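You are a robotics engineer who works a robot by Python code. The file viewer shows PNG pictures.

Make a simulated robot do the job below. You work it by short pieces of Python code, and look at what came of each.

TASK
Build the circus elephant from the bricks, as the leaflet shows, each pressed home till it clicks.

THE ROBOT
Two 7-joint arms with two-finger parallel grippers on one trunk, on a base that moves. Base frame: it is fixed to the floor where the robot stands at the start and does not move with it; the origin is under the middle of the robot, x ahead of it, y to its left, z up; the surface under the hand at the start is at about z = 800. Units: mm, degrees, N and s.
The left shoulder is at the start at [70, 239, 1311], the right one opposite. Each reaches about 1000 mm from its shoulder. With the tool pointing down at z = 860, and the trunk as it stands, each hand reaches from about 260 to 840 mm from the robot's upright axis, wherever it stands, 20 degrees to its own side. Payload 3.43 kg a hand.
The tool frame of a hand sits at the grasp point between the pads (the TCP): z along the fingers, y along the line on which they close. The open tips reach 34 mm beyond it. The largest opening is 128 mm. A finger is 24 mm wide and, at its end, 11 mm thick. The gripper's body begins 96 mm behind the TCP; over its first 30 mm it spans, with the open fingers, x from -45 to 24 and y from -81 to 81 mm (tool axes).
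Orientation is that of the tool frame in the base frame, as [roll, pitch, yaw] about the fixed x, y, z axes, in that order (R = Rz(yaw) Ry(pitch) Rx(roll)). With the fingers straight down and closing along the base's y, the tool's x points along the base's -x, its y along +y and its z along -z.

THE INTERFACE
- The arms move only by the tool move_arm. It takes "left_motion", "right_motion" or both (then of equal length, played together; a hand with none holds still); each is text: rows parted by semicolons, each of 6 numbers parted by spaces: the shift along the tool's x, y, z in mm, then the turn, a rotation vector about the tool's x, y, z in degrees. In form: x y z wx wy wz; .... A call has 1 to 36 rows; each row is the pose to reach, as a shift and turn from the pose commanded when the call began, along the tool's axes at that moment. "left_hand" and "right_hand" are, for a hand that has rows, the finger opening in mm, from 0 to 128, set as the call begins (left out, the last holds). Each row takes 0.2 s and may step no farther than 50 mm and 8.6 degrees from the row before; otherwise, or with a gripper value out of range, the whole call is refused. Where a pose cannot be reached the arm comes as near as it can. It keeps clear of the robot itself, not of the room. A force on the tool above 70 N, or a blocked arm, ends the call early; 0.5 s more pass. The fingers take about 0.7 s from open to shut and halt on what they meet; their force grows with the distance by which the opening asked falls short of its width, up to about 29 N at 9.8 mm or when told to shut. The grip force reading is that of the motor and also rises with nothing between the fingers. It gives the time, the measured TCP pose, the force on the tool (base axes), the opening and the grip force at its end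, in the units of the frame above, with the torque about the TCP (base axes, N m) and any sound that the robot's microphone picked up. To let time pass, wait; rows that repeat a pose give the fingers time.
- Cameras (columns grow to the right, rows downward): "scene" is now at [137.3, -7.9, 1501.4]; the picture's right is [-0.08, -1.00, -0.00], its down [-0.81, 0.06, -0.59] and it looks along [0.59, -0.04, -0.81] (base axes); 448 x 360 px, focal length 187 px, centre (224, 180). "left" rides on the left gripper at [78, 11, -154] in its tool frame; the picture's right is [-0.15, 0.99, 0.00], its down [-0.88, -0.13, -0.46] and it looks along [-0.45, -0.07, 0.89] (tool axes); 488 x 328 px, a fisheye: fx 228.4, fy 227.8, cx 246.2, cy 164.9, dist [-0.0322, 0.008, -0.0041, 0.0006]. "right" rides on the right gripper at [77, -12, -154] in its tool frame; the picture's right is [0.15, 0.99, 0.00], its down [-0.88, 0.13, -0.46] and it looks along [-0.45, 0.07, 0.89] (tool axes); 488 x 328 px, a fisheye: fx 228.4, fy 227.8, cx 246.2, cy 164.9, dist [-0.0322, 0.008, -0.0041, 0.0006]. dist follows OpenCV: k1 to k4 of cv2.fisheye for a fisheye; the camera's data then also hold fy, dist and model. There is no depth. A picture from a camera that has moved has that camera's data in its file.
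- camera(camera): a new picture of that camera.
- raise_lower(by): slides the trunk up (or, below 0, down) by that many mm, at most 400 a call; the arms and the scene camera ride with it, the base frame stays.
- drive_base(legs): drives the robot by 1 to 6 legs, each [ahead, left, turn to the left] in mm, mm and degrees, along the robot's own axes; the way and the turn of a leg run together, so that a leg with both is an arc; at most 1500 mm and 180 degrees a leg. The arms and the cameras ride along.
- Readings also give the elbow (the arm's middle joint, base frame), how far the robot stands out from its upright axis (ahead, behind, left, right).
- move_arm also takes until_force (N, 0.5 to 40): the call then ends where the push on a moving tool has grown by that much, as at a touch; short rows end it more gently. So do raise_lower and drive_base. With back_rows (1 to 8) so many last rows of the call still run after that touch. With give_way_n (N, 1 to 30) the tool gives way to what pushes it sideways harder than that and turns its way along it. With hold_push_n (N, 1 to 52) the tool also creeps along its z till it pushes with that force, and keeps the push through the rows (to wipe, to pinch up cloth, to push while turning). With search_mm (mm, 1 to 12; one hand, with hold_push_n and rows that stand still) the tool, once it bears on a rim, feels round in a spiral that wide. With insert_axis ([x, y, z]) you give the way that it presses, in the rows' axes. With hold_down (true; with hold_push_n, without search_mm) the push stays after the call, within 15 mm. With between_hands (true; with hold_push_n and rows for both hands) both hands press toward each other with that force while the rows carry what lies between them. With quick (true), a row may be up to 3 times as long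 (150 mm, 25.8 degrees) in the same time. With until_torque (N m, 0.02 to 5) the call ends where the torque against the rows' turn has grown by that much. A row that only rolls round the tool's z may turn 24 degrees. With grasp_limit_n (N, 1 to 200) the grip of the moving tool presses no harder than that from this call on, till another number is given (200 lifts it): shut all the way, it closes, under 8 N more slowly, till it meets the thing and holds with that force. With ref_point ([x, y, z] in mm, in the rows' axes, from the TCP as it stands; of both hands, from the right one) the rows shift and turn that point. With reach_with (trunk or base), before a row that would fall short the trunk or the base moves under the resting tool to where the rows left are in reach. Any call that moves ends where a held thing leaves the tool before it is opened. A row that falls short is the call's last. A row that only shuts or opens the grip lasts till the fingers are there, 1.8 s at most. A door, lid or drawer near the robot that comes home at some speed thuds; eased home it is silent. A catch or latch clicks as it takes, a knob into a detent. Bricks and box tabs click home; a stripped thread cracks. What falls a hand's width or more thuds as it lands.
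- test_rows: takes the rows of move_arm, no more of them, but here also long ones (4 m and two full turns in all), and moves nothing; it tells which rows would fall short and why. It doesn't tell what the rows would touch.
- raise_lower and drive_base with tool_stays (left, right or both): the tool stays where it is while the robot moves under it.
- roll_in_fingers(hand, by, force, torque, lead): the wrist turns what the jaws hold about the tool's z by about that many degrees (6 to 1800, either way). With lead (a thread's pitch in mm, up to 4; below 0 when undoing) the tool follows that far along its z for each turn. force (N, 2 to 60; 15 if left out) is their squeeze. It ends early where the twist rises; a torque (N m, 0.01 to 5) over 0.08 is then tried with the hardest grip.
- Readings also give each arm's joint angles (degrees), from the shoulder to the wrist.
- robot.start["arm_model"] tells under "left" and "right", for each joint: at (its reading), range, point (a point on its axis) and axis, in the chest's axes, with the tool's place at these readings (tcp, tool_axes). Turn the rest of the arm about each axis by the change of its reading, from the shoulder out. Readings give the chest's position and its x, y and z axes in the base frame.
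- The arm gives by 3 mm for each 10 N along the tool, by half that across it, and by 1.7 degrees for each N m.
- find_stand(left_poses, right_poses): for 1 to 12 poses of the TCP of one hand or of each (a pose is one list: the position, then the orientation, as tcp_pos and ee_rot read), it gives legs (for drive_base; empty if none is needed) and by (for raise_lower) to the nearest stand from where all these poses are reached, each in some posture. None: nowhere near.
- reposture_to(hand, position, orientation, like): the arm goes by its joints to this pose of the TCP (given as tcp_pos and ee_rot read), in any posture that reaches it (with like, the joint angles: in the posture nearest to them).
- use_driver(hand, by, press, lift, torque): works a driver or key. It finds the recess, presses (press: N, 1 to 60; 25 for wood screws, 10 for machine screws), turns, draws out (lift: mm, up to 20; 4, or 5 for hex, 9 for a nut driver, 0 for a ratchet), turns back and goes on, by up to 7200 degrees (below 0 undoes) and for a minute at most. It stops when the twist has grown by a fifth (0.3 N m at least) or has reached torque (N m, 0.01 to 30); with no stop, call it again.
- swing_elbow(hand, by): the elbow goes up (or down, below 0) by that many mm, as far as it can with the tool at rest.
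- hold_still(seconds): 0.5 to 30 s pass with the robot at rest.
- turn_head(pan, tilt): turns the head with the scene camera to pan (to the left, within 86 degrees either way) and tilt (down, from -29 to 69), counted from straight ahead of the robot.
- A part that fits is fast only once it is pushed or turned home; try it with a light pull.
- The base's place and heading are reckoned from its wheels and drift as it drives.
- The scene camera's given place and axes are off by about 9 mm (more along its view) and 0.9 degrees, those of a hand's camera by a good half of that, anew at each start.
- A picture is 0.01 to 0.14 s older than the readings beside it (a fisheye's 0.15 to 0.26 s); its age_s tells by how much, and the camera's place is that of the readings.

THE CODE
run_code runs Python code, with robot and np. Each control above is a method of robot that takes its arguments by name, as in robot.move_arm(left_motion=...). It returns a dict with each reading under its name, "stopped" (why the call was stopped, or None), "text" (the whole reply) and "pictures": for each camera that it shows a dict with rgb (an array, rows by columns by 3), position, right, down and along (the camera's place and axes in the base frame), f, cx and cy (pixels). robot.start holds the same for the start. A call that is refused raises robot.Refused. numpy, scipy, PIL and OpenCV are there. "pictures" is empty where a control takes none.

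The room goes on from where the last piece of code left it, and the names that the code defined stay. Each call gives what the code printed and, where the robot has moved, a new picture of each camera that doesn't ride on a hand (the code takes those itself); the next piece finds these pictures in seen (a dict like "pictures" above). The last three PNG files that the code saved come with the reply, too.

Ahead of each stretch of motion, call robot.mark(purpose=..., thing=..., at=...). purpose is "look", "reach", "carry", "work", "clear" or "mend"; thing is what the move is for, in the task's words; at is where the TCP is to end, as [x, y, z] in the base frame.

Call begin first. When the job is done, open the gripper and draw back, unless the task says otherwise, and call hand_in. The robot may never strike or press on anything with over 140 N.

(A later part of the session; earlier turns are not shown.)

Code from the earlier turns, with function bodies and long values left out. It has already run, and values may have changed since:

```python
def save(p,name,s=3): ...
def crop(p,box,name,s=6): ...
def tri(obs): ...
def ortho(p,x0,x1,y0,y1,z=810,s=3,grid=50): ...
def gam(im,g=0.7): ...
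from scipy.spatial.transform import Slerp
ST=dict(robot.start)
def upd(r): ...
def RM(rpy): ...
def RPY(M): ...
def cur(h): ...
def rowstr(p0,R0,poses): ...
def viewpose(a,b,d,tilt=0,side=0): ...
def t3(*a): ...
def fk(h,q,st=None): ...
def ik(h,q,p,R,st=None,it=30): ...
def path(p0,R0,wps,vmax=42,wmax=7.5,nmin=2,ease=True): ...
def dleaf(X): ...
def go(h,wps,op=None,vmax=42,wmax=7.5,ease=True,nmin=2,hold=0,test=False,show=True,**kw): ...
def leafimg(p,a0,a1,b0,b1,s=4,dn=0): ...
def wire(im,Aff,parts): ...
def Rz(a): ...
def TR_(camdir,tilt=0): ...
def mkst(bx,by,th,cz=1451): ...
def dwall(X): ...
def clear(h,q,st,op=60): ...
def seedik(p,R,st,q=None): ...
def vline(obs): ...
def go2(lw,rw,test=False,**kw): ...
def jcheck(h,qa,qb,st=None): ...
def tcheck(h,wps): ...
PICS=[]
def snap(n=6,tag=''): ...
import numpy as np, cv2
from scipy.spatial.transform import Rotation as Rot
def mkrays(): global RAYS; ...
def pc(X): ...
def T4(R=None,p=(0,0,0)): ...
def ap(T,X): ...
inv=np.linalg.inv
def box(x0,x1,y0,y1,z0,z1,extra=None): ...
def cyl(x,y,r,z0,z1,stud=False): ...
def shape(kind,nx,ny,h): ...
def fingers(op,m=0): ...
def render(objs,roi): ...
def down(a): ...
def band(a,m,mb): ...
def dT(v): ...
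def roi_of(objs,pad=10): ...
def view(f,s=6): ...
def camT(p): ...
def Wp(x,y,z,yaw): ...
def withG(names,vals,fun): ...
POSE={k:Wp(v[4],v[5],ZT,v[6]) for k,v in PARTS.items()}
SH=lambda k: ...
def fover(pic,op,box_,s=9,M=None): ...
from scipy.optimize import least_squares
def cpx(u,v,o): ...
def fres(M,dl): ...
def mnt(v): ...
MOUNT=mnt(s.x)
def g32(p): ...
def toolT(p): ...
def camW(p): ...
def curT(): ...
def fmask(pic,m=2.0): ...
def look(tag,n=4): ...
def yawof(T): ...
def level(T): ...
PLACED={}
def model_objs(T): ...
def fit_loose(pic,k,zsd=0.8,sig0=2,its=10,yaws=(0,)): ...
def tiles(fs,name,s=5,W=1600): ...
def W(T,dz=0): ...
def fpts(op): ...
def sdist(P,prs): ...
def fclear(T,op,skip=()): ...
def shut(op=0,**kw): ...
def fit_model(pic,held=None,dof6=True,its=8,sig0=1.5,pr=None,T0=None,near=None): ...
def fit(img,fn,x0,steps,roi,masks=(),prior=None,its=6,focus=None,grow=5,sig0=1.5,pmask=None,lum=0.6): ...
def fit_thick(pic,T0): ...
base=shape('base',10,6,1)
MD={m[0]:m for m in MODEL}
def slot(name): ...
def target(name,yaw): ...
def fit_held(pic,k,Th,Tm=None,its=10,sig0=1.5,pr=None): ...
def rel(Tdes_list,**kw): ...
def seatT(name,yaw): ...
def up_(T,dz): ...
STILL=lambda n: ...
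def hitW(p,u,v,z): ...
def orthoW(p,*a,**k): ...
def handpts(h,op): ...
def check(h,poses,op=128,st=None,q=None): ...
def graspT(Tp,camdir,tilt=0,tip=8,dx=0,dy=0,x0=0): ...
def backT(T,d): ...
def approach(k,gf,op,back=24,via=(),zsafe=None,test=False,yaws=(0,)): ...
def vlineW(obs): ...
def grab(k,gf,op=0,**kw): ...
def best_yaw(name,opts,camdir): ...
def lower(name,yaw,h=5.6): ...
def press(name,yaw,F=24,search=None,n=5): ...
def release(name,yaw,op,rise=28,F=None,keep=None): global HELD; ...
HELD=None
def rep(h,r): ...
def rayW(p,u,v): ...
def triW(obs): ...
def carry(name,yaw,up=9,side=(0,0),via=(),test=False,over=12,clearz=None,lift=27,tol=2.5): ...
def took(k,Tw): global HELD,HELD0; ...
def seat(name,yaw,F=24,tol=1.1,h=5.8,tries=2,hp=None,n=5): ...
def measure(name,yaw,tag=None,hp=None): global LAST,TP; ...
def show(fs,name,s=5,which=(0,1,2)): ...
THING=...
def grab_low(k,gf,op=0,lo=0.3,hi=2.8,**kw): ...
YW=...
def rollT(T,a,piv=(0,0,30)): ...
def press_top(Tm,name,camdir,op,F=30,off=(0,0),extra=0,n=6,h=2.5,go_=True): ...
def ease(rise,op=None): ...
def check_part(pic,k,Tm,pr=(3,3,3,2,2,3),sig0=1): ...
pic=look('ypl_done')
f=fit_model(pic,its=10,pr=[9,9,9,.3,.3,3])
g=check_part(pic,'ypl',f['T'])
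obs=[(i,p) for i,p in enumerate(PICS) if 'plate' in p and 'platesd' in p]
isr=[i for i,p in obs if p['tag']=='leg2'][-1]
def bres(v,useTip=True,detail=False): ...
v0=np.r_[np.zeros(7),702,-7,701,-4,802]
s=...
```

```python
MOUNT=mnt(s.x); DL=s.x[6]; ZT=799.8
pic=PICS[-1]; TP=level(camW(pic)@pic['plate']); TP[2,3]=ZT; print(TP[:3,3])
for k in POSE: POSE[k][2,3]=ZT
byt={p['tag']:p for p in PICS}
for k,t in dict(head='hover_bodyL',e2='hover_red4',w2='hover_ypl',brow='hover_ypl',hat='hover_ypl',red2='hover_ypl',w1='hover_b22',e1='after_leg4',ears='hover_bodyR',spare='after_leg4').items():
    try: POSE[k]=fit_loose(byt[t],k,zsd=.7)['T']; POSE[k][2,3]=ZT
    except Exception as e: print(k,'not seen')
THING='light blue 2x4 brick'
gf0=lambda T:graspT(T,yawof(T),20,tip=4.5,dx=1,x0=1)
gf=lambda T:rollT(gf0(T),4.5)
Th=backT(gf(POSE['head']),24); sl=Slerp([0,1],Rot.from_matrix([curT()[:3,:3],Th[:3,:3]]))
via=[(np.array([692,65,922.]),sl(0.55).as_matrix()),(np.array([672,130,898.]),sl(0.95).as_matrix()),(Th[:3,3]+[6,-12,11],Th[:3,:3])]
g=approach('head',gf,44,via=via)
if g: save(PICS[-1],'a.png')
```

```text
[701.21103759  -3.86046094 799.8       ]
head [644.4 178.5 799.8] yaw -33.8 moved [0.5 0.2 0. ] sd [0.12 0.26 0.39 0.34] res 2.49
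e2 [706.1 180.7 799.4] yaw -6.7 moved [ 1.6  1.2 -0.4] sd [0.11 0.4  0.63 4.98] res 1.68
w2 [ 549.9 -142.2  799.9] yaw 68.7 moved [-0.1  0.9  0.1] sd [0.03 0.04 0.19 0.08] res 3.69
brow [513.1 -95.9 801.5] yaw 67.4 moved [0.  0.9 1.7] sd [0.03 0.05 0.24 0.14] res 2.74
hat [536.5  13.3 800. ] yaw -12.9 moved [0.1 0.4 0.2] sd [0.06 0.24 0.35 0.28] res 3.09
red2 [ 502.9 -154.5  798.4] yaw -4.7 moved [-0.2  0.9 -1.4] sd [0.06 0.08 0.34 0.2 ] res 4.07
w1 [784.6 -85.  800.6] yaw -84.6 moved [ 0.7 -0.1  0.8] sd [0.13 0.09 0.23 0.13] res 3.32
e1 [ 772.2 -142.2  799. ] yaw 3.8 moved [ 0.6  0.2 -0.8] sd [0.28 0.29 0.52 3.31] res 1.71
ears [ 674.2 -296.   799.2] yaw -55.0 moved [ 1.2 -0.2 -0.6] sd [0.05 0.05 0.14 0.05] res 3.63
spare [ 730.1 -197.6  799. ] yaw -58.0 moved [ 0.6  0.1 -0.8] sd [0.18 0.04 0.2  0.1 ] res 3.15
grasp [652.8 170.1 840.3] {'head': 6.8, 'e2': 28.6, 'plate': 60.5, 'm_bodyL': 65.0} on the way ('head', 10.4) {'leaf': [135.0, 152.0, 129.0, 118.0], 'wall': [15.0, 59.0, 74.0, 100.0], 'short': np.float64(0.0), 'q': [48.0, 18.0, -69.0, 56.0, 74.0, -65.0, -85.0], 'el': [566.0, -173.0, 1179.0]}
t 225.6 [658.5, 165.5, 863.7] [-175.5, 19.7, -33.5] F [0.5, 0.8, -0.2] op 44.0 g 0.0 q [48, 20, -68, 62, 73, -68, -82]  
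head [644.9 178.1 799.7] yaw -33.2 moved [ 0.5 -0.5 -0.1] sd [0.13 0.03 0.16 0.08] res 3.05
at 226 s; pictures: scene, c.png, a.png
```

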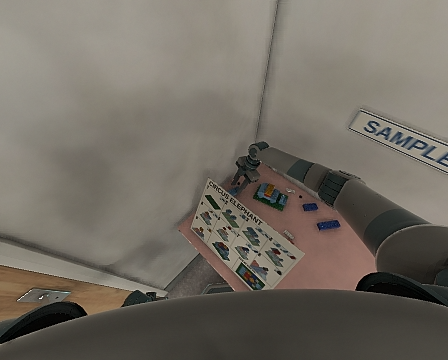

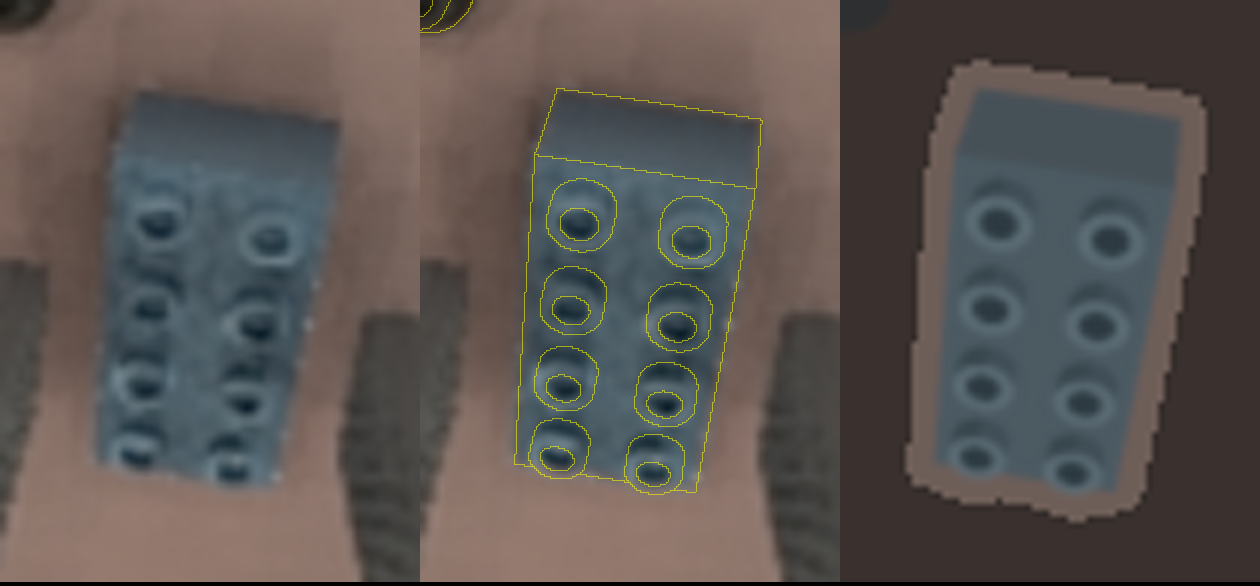

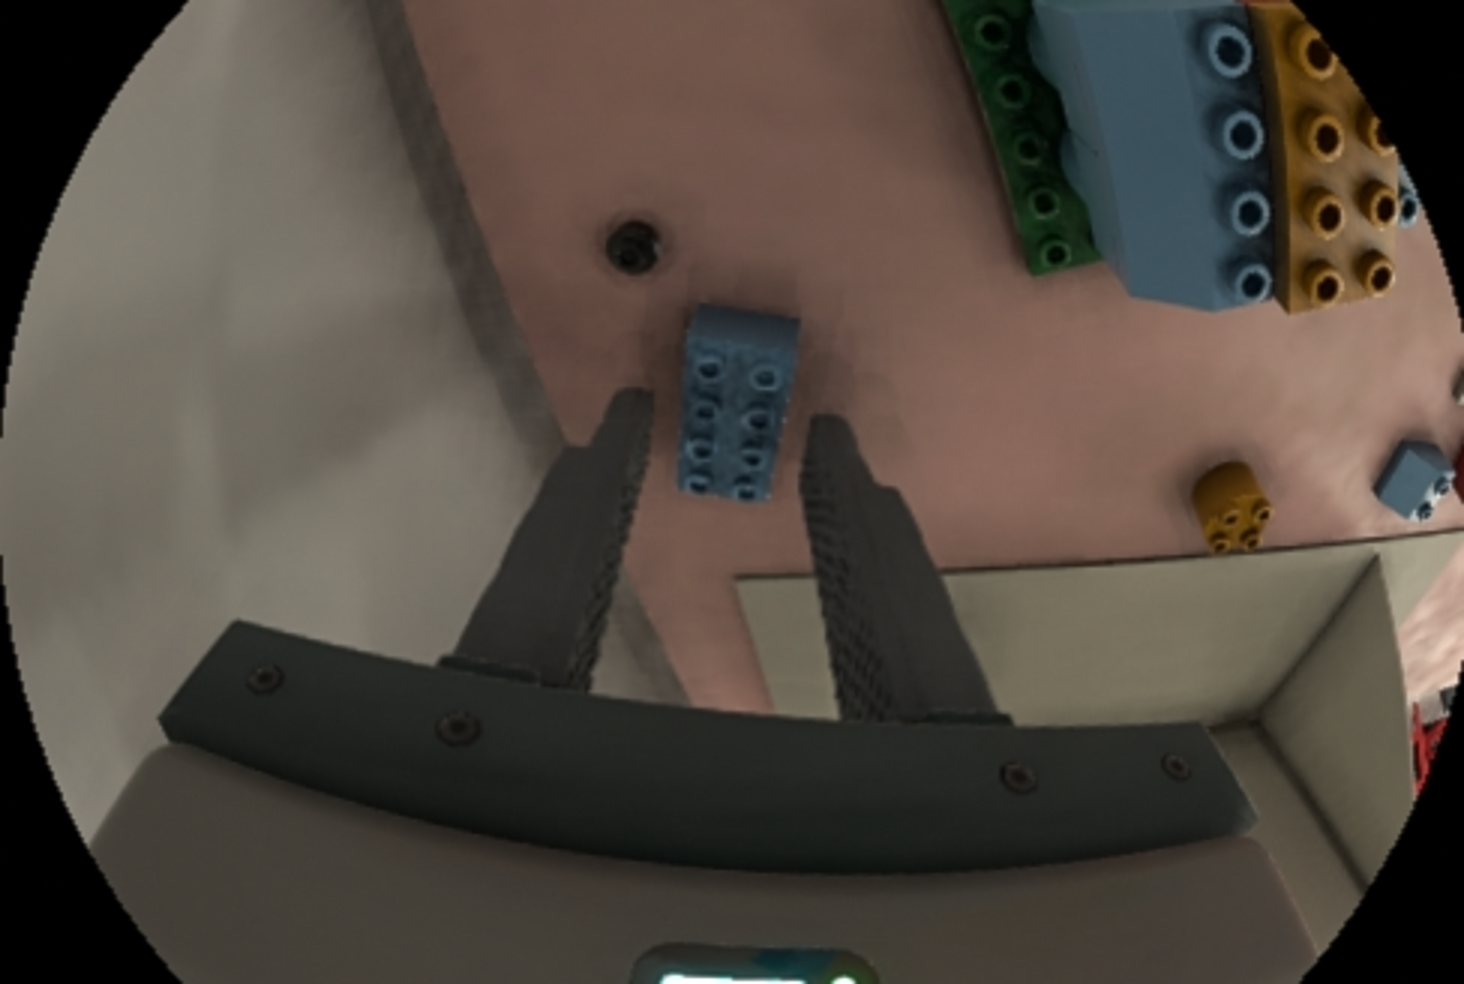

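```python
POSE['e2']=fit_loose(PICS[-1],'e2',zsd=.4)['T']
def square_up(piv_h=12):
    """the pads turn a box parallel to themselves"""
    global HELD0
    Th=HELD[1]; R=Th[:3,:3]; j=np.argmax(np.abs(R[1,:2])); a=R[:,j]*np.sign(R[1,j]); ax=np.cross(a,[0,1,0]); Q=Rot.from_rotvec(ax/max(np.linalg.norm(ax),1e-9)*np.arcsin(np.linalg.norm(ax))).as_matrix()
    c=ap(Th,[0,0,piv_h]); Tn=T4(Q@R); Tn[:3,3]=c-Tn[:3,:3]@[0,0,piv_h]; Tn[1,3]=0; HELD[1]=Tn; HELD0=Tn.copy()
if grab('head',gf):
    square_up(); YW=best_yaw('head',(0,180),270)
    if carry('head',YW,side=(5,0),via=[(668,130,0.1),(692,40,0.6)],lift=35): E=measure('head',YW,hp=[3,3,1,.3,1.5,5])
```

```text
e2 [705.7 180.7 799.8] yaw -6.0 moved [-0.4 -0.  -0. ] sd [0.13 0.16 0.33 1.32] res 1.89
t 227.1 [652.7, 169.5, 840.0] [-175.2, 20.2, -33.3] F [0.1, -0.3, 0.1] op 44.0 g 0.0 q [47, 19, -68, 58, 72, -66, -84]  
t 228.0 [652.6, 169.2, 840.2] [-175.4, 20.4, -33.5] F [0.0, 0.2, -0.3] op 31.0 g 28.6 q [47, 19, -67, 58, 73, -66, -84]  {'right_mean force': [-0.12, 0.05, 0.25]}
in hand [ 3.53  0.   41.98]
slot yaw 0 camdir 267.9 fingers {'m_bodyL': 5.1, 'm_bodyR': 5.1, 'm_b12': 10.0, 'm_red4': 20.6}
carry 18 ('b12', 4.4) {'leaf': [125.0, 143.0, 134.0, 121.0], 'wall': [17.0, 60.0, 73.0, 102.0], 'short': np.float64(0.0), 'q': [31.0, 50.0, -56.0, 93.0, 63.0, -58.0, -23.0], 'el': [550.0, -425.0, 1207.0]}
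t 232.1 [701.7, -54.4, 895.1] [180.0, 20.2, -91.7] F [0.2, -0.9, 0.6] op 31.0 g 29.0 q [32, 50, -57, 94, 63, -58, -22]  
model [701.38  -4.06 798.86] [  0.19  -0.26 -91.98] sd [0.07 0.05 0.06 0.06 0.07 0.04] res 3.22 it 7
held head [ 2.35  0.53 41.39] change [-0.88 -0.53  1.   -1.76 -0.53  0.38] sd [0.1  0.06 0.11 0.15 0.1  0.08] res 4.21
part in its slot frame [ 6.48  1.45 11.3 ] [-1.94 -0.45  0.67]
at 233 s; pictures: scene, model.png, held.png
```

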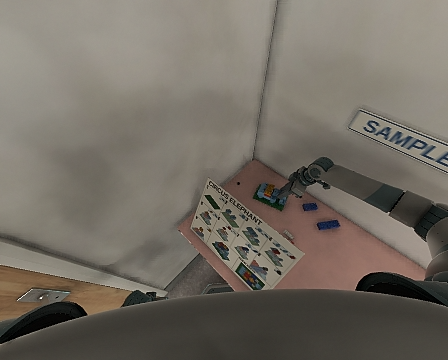

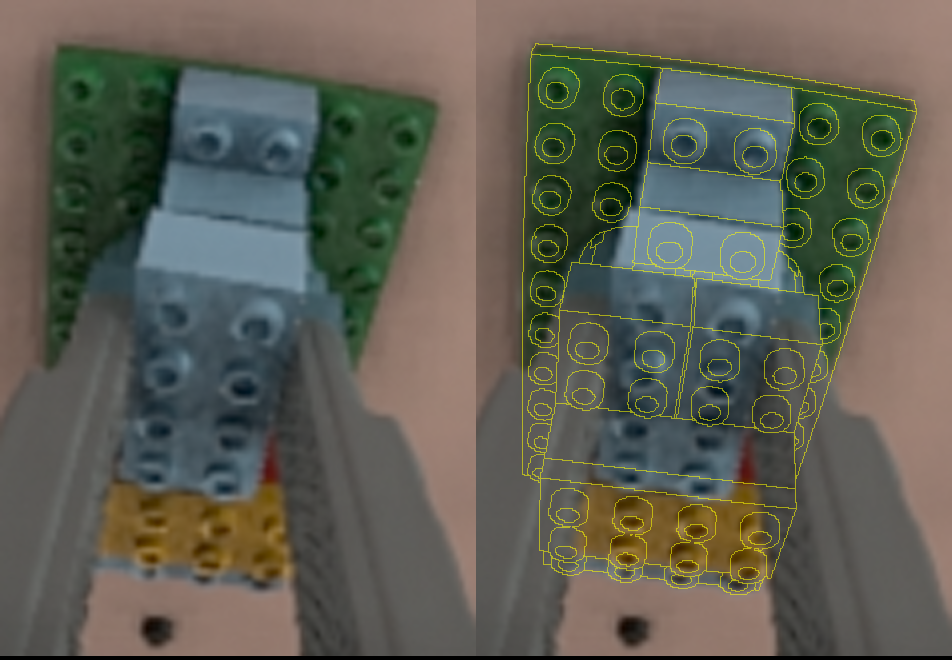

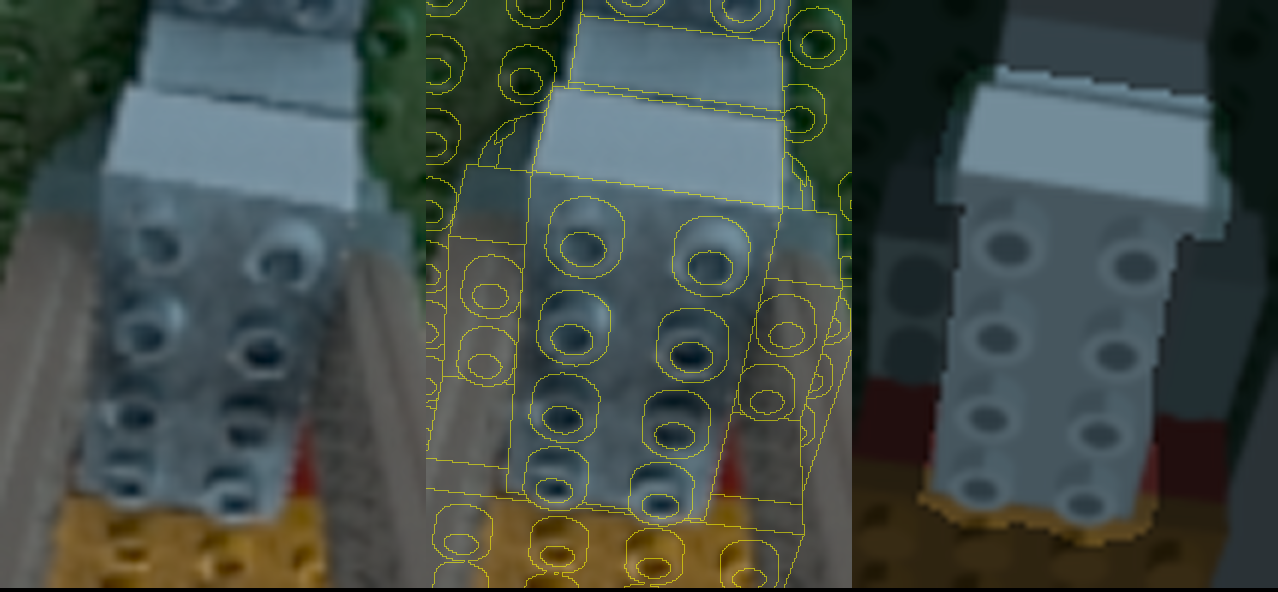

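```python
pic,fm_,fh,E=LAST; fh=fit_held(pic,'head',HELD[1],Tm=fm_['T'],pr=[3,3,1,3,2,3]); HELD[1]=fh['T']; HELD0=fh['T'].copy()
print(RPY((inv(level(fm_['T'])@target('head',YW))@toolT(pic)@fh['T'])[:3,:3]).round(2))
FULL=True
def seatT(name,yaw):
    pic,fm_,fh,E=LAST; Ts=fm_['T']@target(name,yaw); Tp=toolT(pic)@HELD[1]
    if FULL: return T4(Rz(yawof(Ts)),Ts[:3,3])@inv(HELD[1])
    dyaw=(yawof(Ts)-yawof(Tp)+180)%360-180; Tn=T4(Rz(dyaw)@Tp[:3,:3],Ts[:3,3]); return Tn@inv(HELD[1])
r=seat('head',YW,F=32,n=6,h=6.2); FULL=False
if r.get('heard')=='click': release('head',YW,44,rise=34)
```

```text
held head [ 2.1   0.78 41.88] change [-0.41 -0.24 -0.37 -0.77  0.17  0.25] sd [0.1  0.06 0.11 0.18 0.1  0.08] res 4.16
[-2.53 -0.54  0.91]
t 233.3 [698.8, -47.5, 890.9] [-177.3, 20.6, -91.6] F [-0.3, -0.4, -0.3] op 31.0 g 28.2 q [31, 50, -57, 96, 58, -57, -19]  
model [701.42  -3.3  799.38] [-5.000e-02 -4.500e-01 -9.196e+01] sd [0.06 0.04 0.06 0.05 0.06 0.03] res 3.09 it 8
held head [ 1.92  0.73 42.3 ] change [-0.32  0.07 -0.33  0.13  0.27 -0.04] sd [0.11 0.05 0.12 0.14 0.1  0.08] res 3.95
part in its slot frame [-0.42 -0.16  5.91] [ 0.17  0.58 -0.02]
t 235.3 [698.9, -48.0, 883.5] [-177.2, 21.1, -91.7] F [-2.7, -4.5, 30.4] op 31.0 g 28.9 q [31, 50, -57, 94, 59, -56, -20]  {'right_mean force': [-1.23, -2.75, 16.55], 'heard': 'click'}
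from seat [ 0.06 -0.11 -1.22]
t 236.1 [698.8, -48.9, 884.3] [-177.2, 21.2, -91.8] F [1.1, 2.8, 9.0] op 30.9 g 28.8 q [30, 50, -57, 95, 58, -56, -20]  
t 237.9 [697.7, -53.0, 913.6] [-177.4, 20.7, -91.7] F [0.1, -0.6, -0.5] op 44.0 g 0.0 q [31, 52, -56, 99, 59, -59, -17]
at 238 s; pictures: scene, model.png, held.png
```

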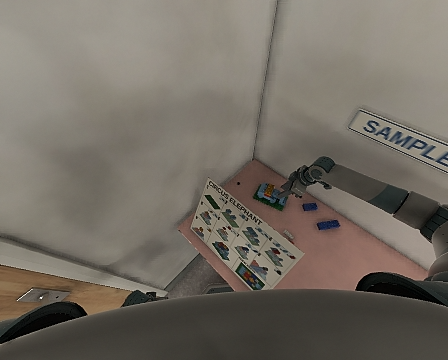

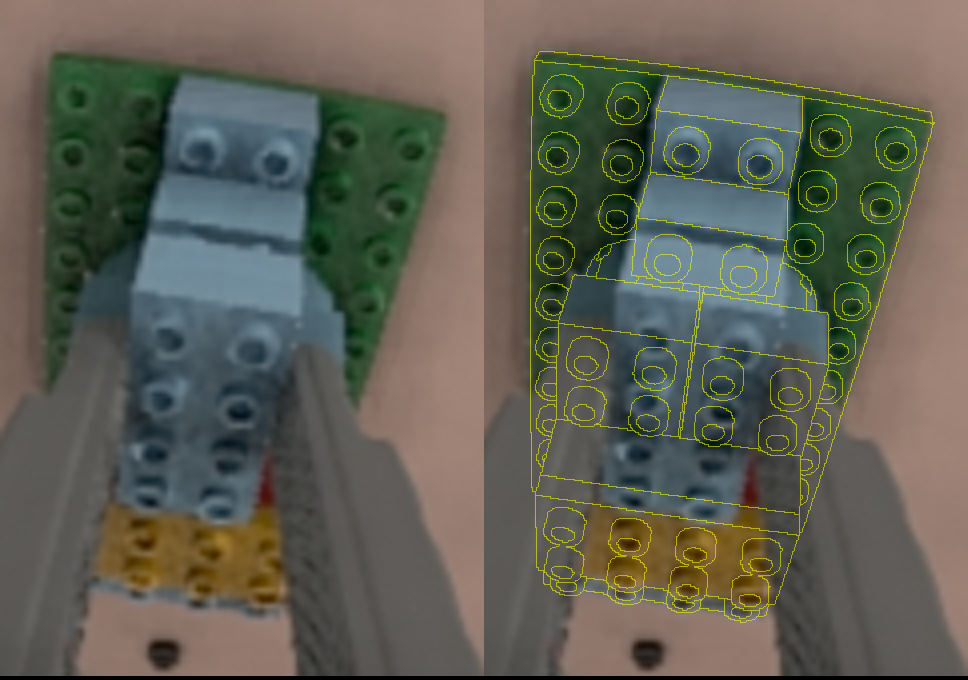

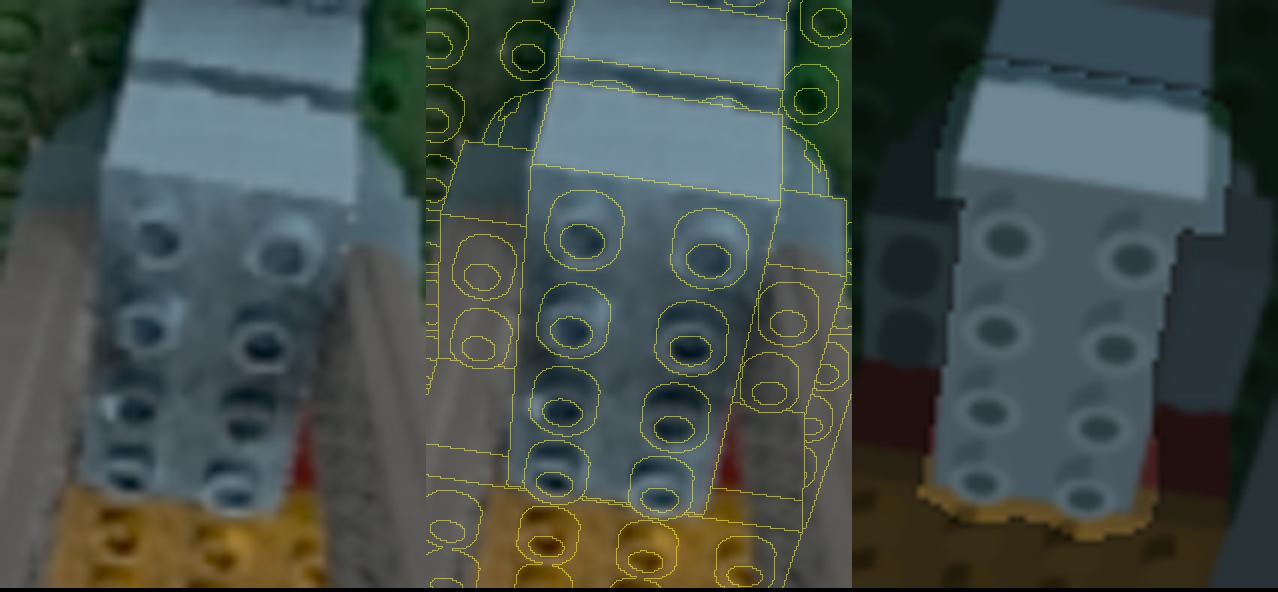

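```python
THING='white 1x3 plate 1'
gf=lambda T:graspT(T,yawof(T)+180,0,tip=7.3,dx=8)
Th=backT(gf(POSE['w2']),14); sl=Slerp([0,1],Rot.from_matrix([curT()[:3,:3],Th[:3,:3]]))
via=[(np.array([655,-88,910.]),sl(0.4).as_matrix()),(np.array([585,-132,882.]),sl(0.9).as_matrix()),(Th[:3,3]+[6,3,9],Th[:3,:3])]
g=approach('w2',gf,22,via=via,back=14)
if g: save(PICS[-1],'a.png')
```

```text
grasp [ 547.  -149.7  841.1] {'red2': 0.9, 'w2': 4.5, 'brow': 14.9, 'plate': 102.1} on the way ('red2', 3.2) {'leaf': [71.0, 72.0, 72.0, 241.0], 'wall': [66.0, 97.0, 97.0, 107.0], 'short': np.float64(0.0), 'q': [19.0, 52.0, -62.0, 111.0, 42.0, -75.0, 18.0], 'el': [505.0, -467.0, 1187.0]}
t 239.9 [545.4, -145.1, 855.6] [-179.8, 0.1, -111.3] F [0.6, 1.1, -0.1] op 21.9 g 0.0 q [19, 53, -61, 114, 42, -78, 19]  
w2 [ 549.7 -142.3  799. ] yaw 69.0 moved [-0.2 -0.  -0.8] sd [0.16 0.05 0.39 0.19] res 3.4
at 240 s; pictures: scene, c.png, a.png
```

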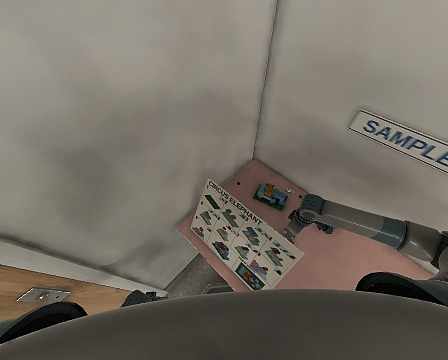

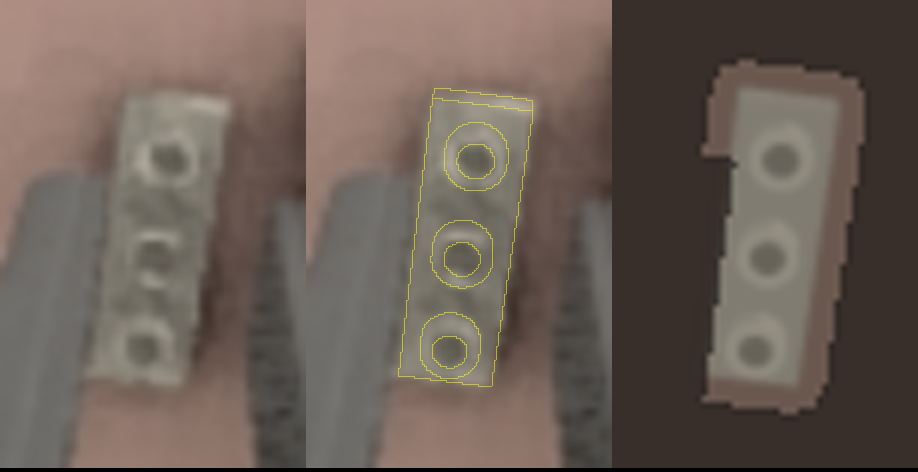

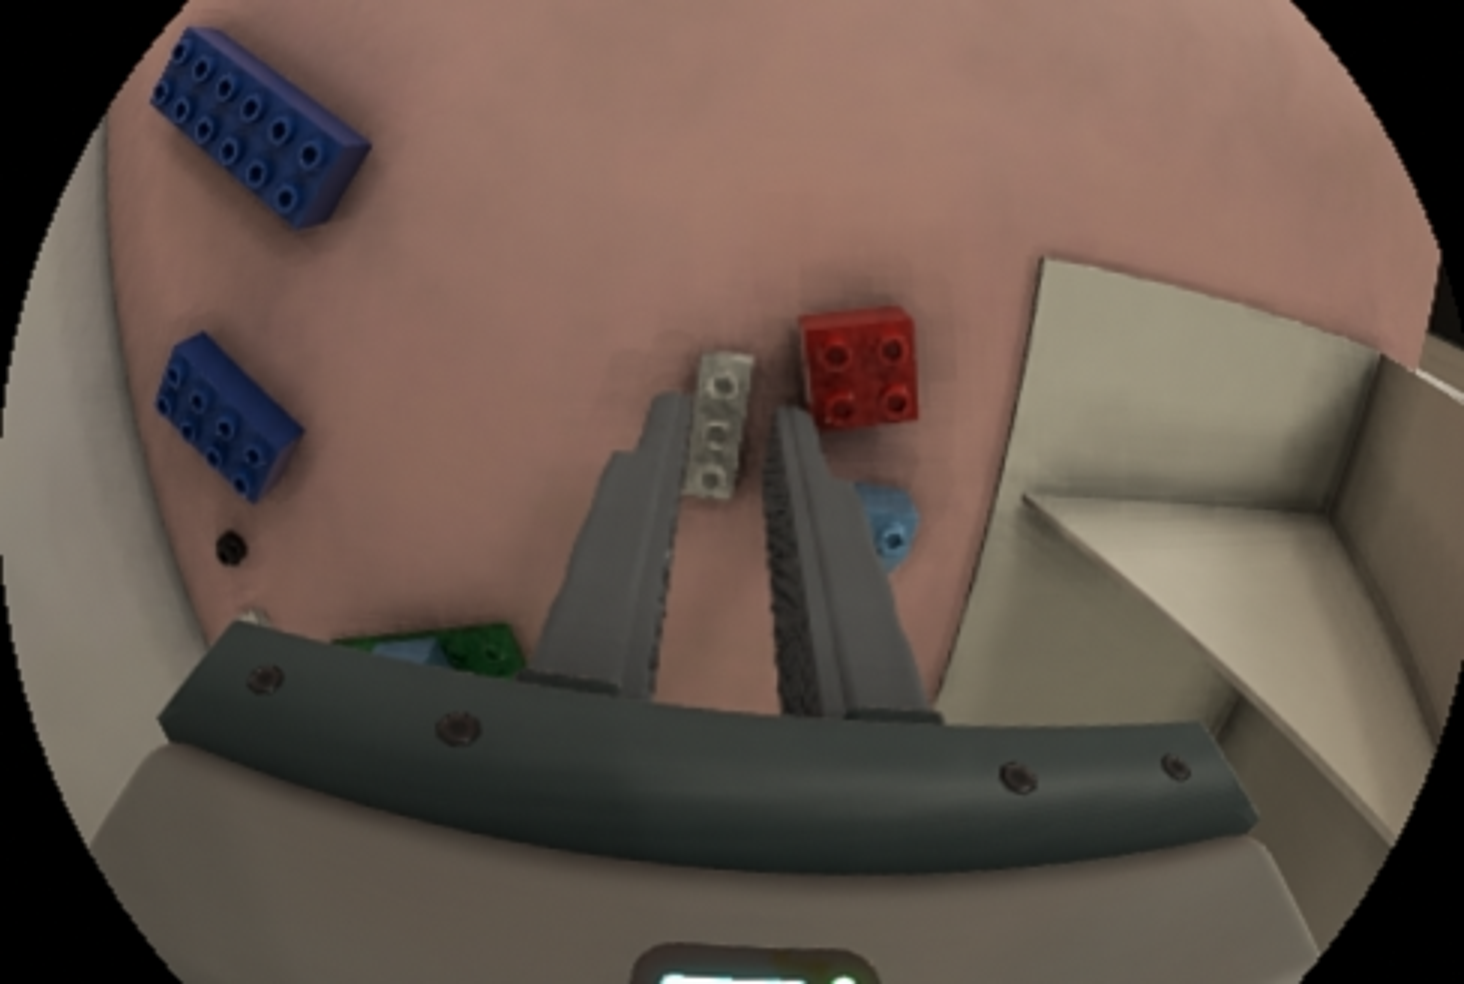

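```python
POSE['red2']=fit_loose(PICS[-1],'red2',zsd=1)['T']; zr=POSE['red2'][2,3]; POSE['w2'][2,3]=(POSE['w2'][2,3]+zr)/2
def down_to(k,gf,op=None,ref=()):
    Tg=gf(POSE[k]); T0=curT(); d=np.linalg.norm(Tg[:3,3]-T0[:3,3]); want=inv(Tg)@POSE[k]; print(fclear(Tg,op or ST['right_opening']))
    r=rel([backT(Tg,d*0.9),backT(Tg,d*0.55),backT(Tg,d*0.15),Tg,Tg],**({} if op is None else dict(right_hand=op)))
    return low_look(k,want,ref)
def low_look(k,want,ref=()):
    pic=look('low_'+k); g=fit_loose(pic,k,zsd=1.0,sig0=1); POSE[k]=g['T']; show([g],'c.png',8)
    zs=[fit_loose(pic,o,zsd=2,sig0=1.5)['T'][2,3] for o in ref]
    tip=ap(curT(),fpts(20))[:,2].min(); print('tips over the table',(tip-g['T'][2,3]).round(2),[round(tip-z,2) for z in zs],'part in tool',(inv(curT())@g['T'])[:3,3].round(2),'wanted',want[:3,3].round(2),'F',ST['right_mean force'])
    return tip-np.mean([g['T'][2,3]]+zs)
tz=down_to('w2',gf,13.5,ref=('red2',))
```

```text
red2 [ 502.7 -153.6  797.5] yaw -5.1 moved [-0.2  0.9 -2.3] sd [0.06 0.1  0.26 0.18] res 3.16
{'w2': 0.9, 'red2': 5.2, 'brow': 18.3, 'plate': 104.0}
t 241.4 [548.4, -151.3, 839.8] [-179.9, 0.1, -111.3] F [-0.4, -0.5, 3.2] op 13.0 g 0.0 q [19, 52, -61, 112, 41, -75, 18]  
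w2 [ 549.5 -143.5  800.7] yaw 67.1 moved [-0.2 -1.2  2.4] sd [0.22 0.07 0.49 0.26] res 4.43
red2 [ 503.1 -154.5  798.5] yaw -5.2 moved [ 0.4 -0.9  1. ] sd [0.06 0.09 0.21 0.14] res 3.35
tips over the table 4.96 [np.float64(7.14)] part in tool [-7.63  1.87 39.03] wanted [-8.   0.  41.3] F [0.49, 0.13, 3.62]
at 242 s; pictures: scene, c.png
```

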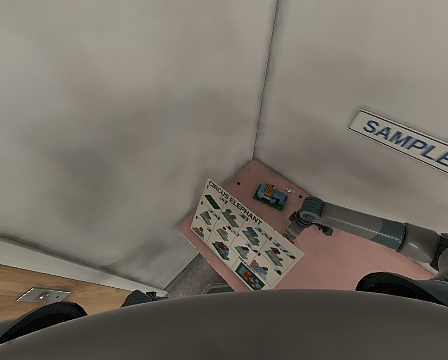

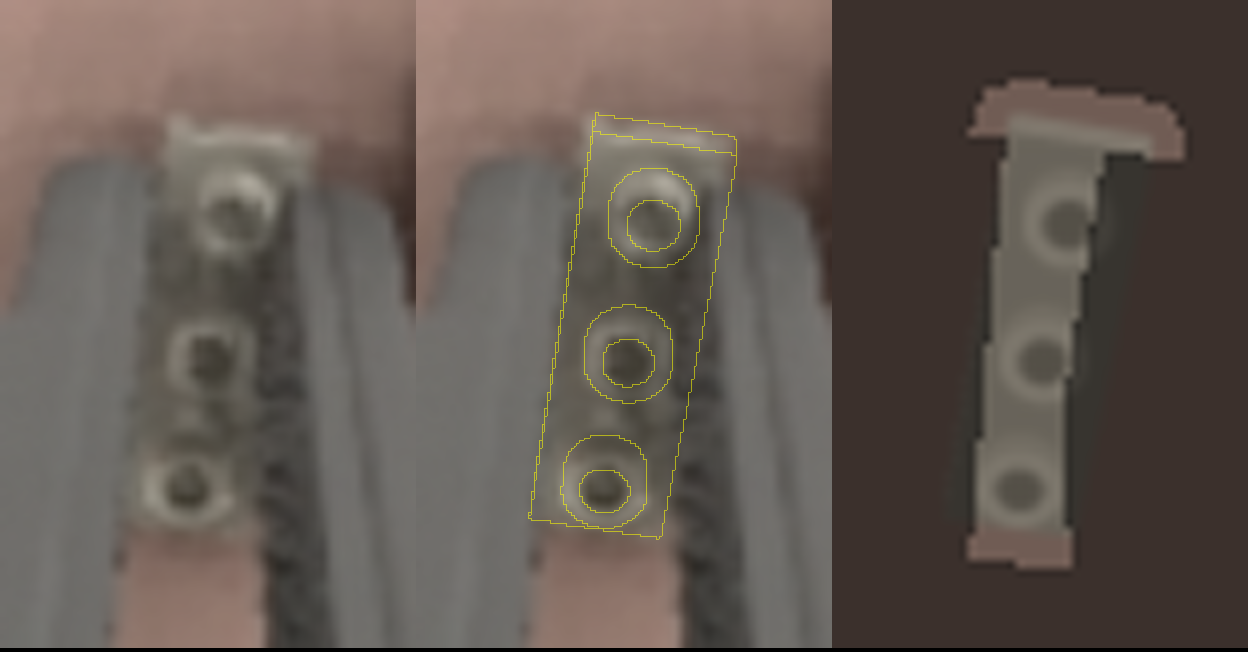

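```python
r=upd(robot.move_arm(right_motion='0 0.8 -1.2 0 0 0; 0 0.8 -1.2 0 0 0; 0 0.8 -1.2 0 0 0',right_hand=0,grasp_limit_n=10)); rep('right',r)
if 6<r['right_opening']<11:
    took('w2',POSE['w2']); HELD[1][2,3]=40.5; square_up(8); print(HELD[1][:3,3])
    YW=best_yaw('tusk1',(0,180),270)
    if carry('tusk1',YW,up=22.5,side=(4,-3),over=8): E=measure('tusk1',YW,hp=[3,3,.4,1,1,3])
```

```text
t 242.6 [548.2, -151.0, 839.9] [-179.8, 0.0, -111.3] F [1.4, -0.8, 2.0] op 8.8 g 17.2 q [19, 52, -61, 112, 41, -76, 18]  {'right_mean force': [0.94, -0.87, 3.41]}
[-7.49287357  0.         40.50004873]
slot yaw 180 camdir 268.0 fingers {'m_head': -7.7, 'm_bodyL': 1.9, 'm_bodyR': 5.3, 'm_b12': 8.0}
carry 13 ('ypl', 4.4) {'leaf': [52.0, 73.0, 74.0, 199.0], 'wall': [88.0, 123.0, 123.0, 103.0], 'short': np.float64(0.0), 'q': [39.0, 42.0, -62.0, 95.0, 54.0, -84.0, -11.0], 'el': [573.0, -356.0, 1198.0]}
t 245.6 [674.3, -36.9, 907.7] [179.8, 0.1, -91.9] F [-0.3, -0.3, -0.1] op 8.8 g 16.7 q [39, 42, -62, 96, 54, -84, -10]  
model [702.06  -4.3  801.18] [ 1.100e-01  2.000e-02 -9.244e+01] sd [0.04 0.04 0.12 0.04 0.05 0.04] res 3.18 it 7
held w2 [-8.19  0.33 40.28] change [0.7  0.33 0.22 0.39 0.32 0.14] sd [0.14 0.19 0.29 0.81 0.44 0.34] res 5.58
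part in its slot frame [-1.37  2.87 21.32] [0.7  0.24 0.68]
at 246 s; pictures: scene, model.png, held.png
```

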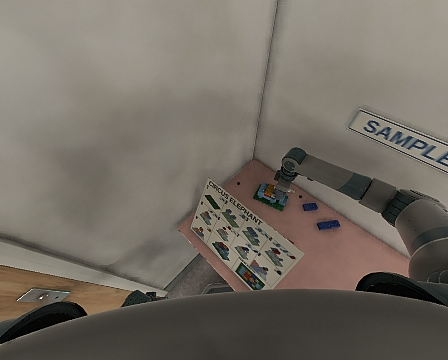

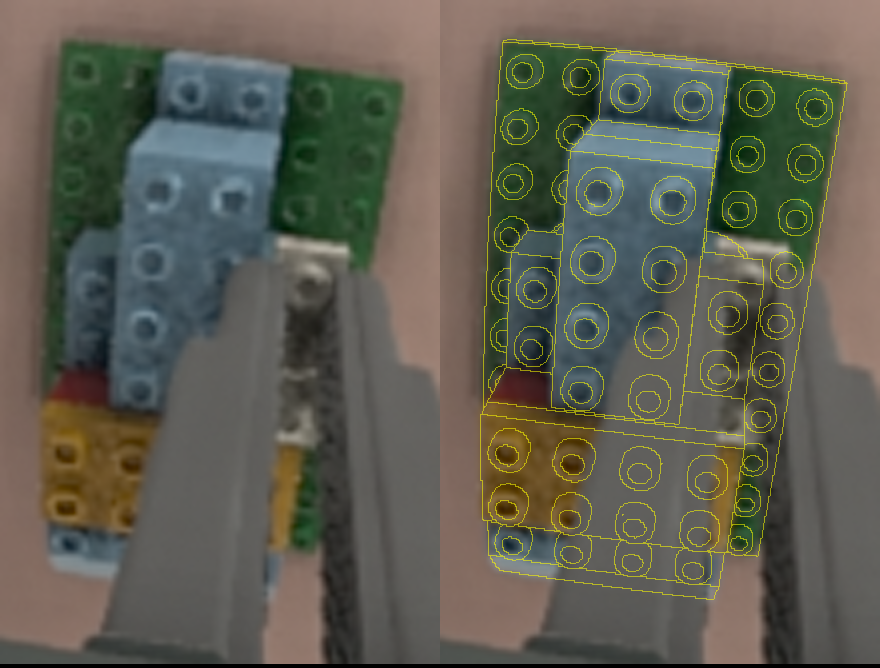

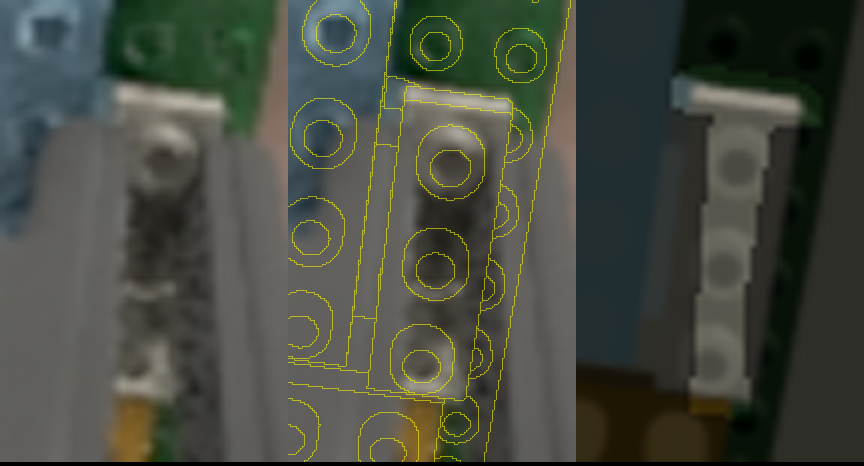

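```python
def tuck(name,yaw,di,dj,z,first=None):
    pic,fm_,fh,E=LAST; Ts=seatT(name,yaw); Rm=Rz(yawof(fm_['T']))
    Tt=T4(None,Rm@[di,dj,z])@Ts; T0=curT(); Tm_=Tt.copy(); Tm_[:2,3]=T0[:2,3]*0.7+Tt[:2,3]*0.3
    robot.mark(purpose='carry',thing=THING,at=Tt[:3,3].round().tolist())
    rel([Tm_,Tt,Tt]); E=measure(name,yaw,hp=[3,3,.4,.5,.5,3]); d=Rz(yaw)@E[:3,3]; print('along, across, up in the plate frame',d.round(2),ST['right_mean force']); return d
d=tuck('tusk1',YW,0.6,-0.6,18.4)
```

```text
t 246.9 [674.7, -35.7, 904.1] [179.6, 0.1, -92.5] F [0.2, 0.0, 0.9] op 8.8 g 16.8 q [39, 42, -62, 95, 54, -84, -10]  
model [701.6   -3.67 800.81] [ 1.600e-01 -3.000e-02 -9.274e+01] sd [0.04 0.04 0.12 0.04 0.05 0.03] res 3.01 it 5
held w2 [-8.27  0.44 40.31] change [ 0.78  0.44  0.19 -0.02  0.01  0.22] sd [0.13 0.16 0.3  0.48 0.37 0.35] res 5.69
part in its slot frame [-0.84  1.43 18.65] [ 0.54 -0.12  0.46]
along, across, up in the plate frame [ 0.84 -1.43 18.65] [-0.09, 0.08, 0.21]
at 247 s; pictures: scene, model.png, held.png
```

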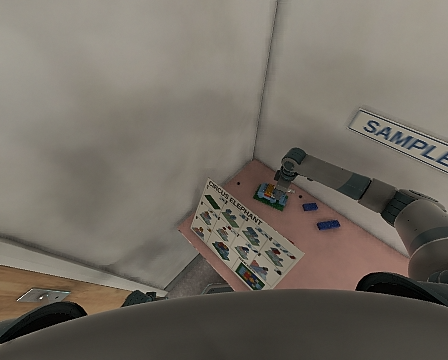

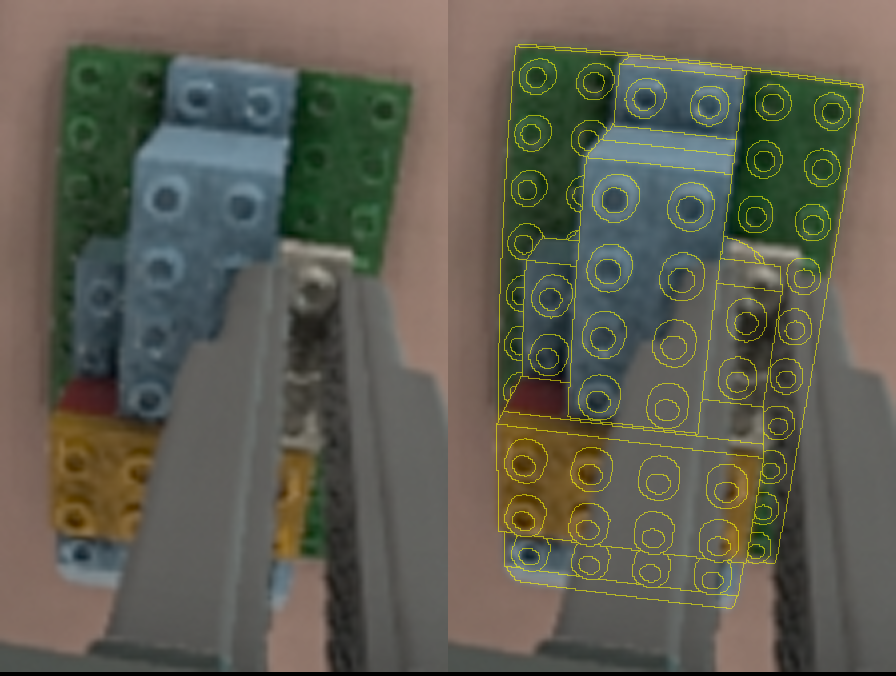

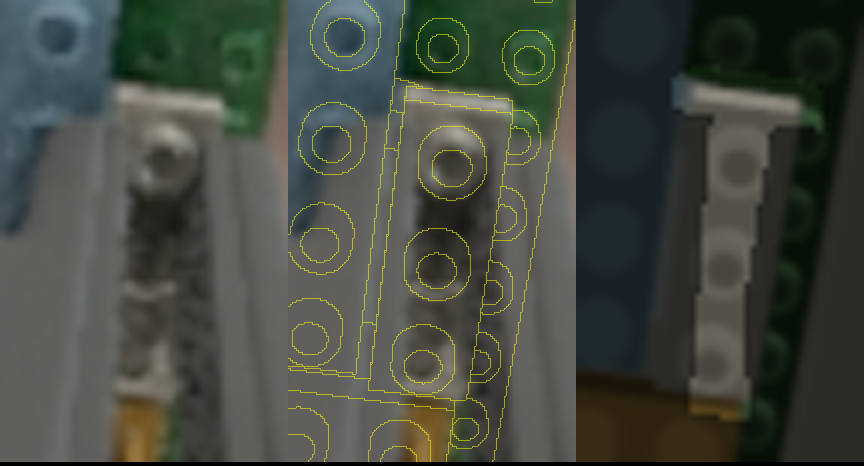

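```python
d=tuck('tusk1',YW,0.4,-0.5,18.1)
```

```text
t 248.2 [676.0, -36.7, 903.7] [179.7, 0.0, -92.9] F [0.5, -1.1, 0.0] op 8.8 g 16.2 q [39, 42, -62, 95, 54, -84, -10]  
model [701.52  -4.43 801.04] [ 3.200e-01  2.000e-02 -9.264e+01] sd [0.04 0.05 0.11 0.04 0.05 0.03] res 3.17 it 4
held w2 [-8.26  0.37 40.4 ] change [ 0.77  0.37  0.1  -0.09 -0.04 -0.25] sd [0.14 0.15 0.31 0.48 0.37 0.38] res 6.09
part in its slot frame [-1.320e+00 -1.000e-02  1.771e+01] [ 0.54 -0.01 -0.51]
along, across, up in the plate frame [1.320e+00 1.000e-02 1.771e+01] [-0.13, -0.04, 0.25]
at 249 s; pictures: scene, model.png, held.png
```

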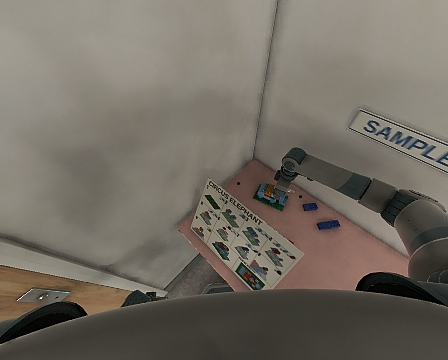

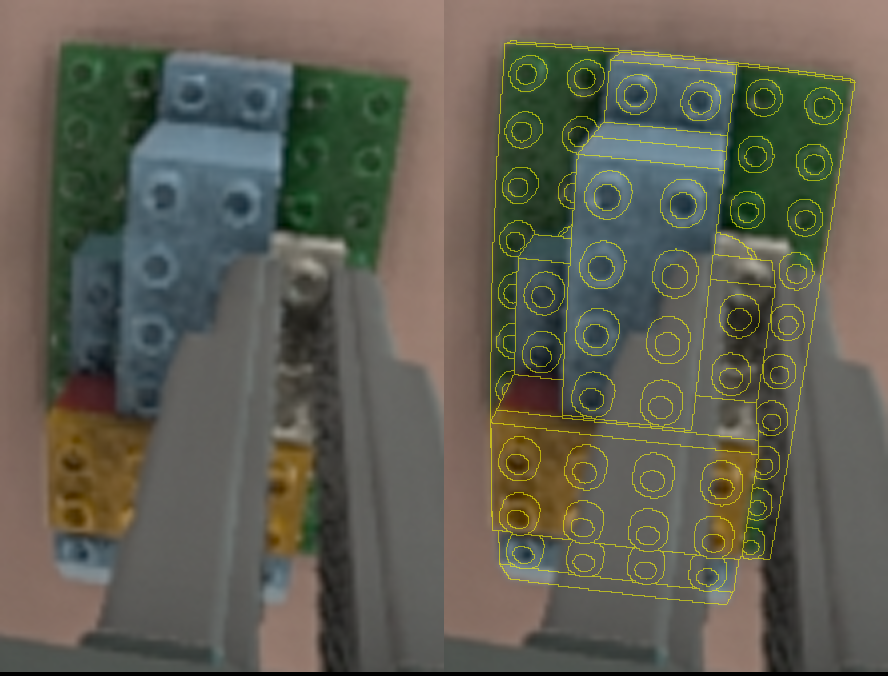

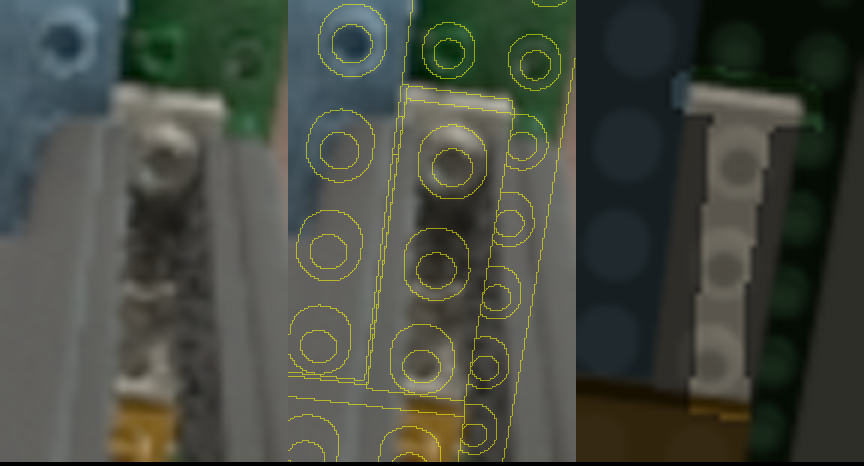

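```python
d=tuck('tusk1',YW,0.1,-0.2,17.9)
def let_slide(name,yaw,op=17):
    global HELD
    robot.mark(purpose='carry',thing=THING,at=curT()[:3,3].round().tolist())
    r=upd(robot.move_arm(right_motion=STILL(2),right_hand=op)); rep('right',r)
    k=HELD[0]; HELD=None; pic=look('slid_'+k); f=fit_model(pic,its=10,pr=[9,9,9,.3,.3,3]); PLACED[k]=target(name,yaw)
    PLACED[k]=T4(None,[0,0,4])@PLACED[k]; g=check_part(pic,k,f['T'],pr=(3,3,1.5,3,3,4),sig0=1.5); PLACED[k]=target(name,yaw)
    show([g],'held.png',7); crop(pic,(170,70,320,200),'a.png',8); return f,g
if abs(d[0])<0.9 and abs(d[1])<1.0: f,g=let_slide('tusk1',YW)
```

```text
t 249.4 [675.4, -35.3, 902.8] [179.7, -0.1, -92.5] F [0.2, -0.7, 0.6] op 8.8 g 16.6 q [39, 42, -62, 95, 54, -84, -10]  
model [701.51  -4.52 800.05] [ 3.600e-01 -5.000e-02 -9.262e+01] sd [0.04 0.05 0.12 0.04 0.05 0.03] res 3.05 it 4
held w2 [-8.32  0.42 40.46] change [ 0.82  0.42  0.04 -0.01  0.11 -0.06] sd [0.13 0.16 0.31 0.48 0.39 0.36] res 5.53
part in its slot frame [ 0.35  1.05 17.62] [0.66 0.17 0.16]
along, across, up in the plate frame [-0.35 -1.05 17.62] [0.17, -0.05, 0.18]
at 250 s; pictures: scene, model.png, held.png
```

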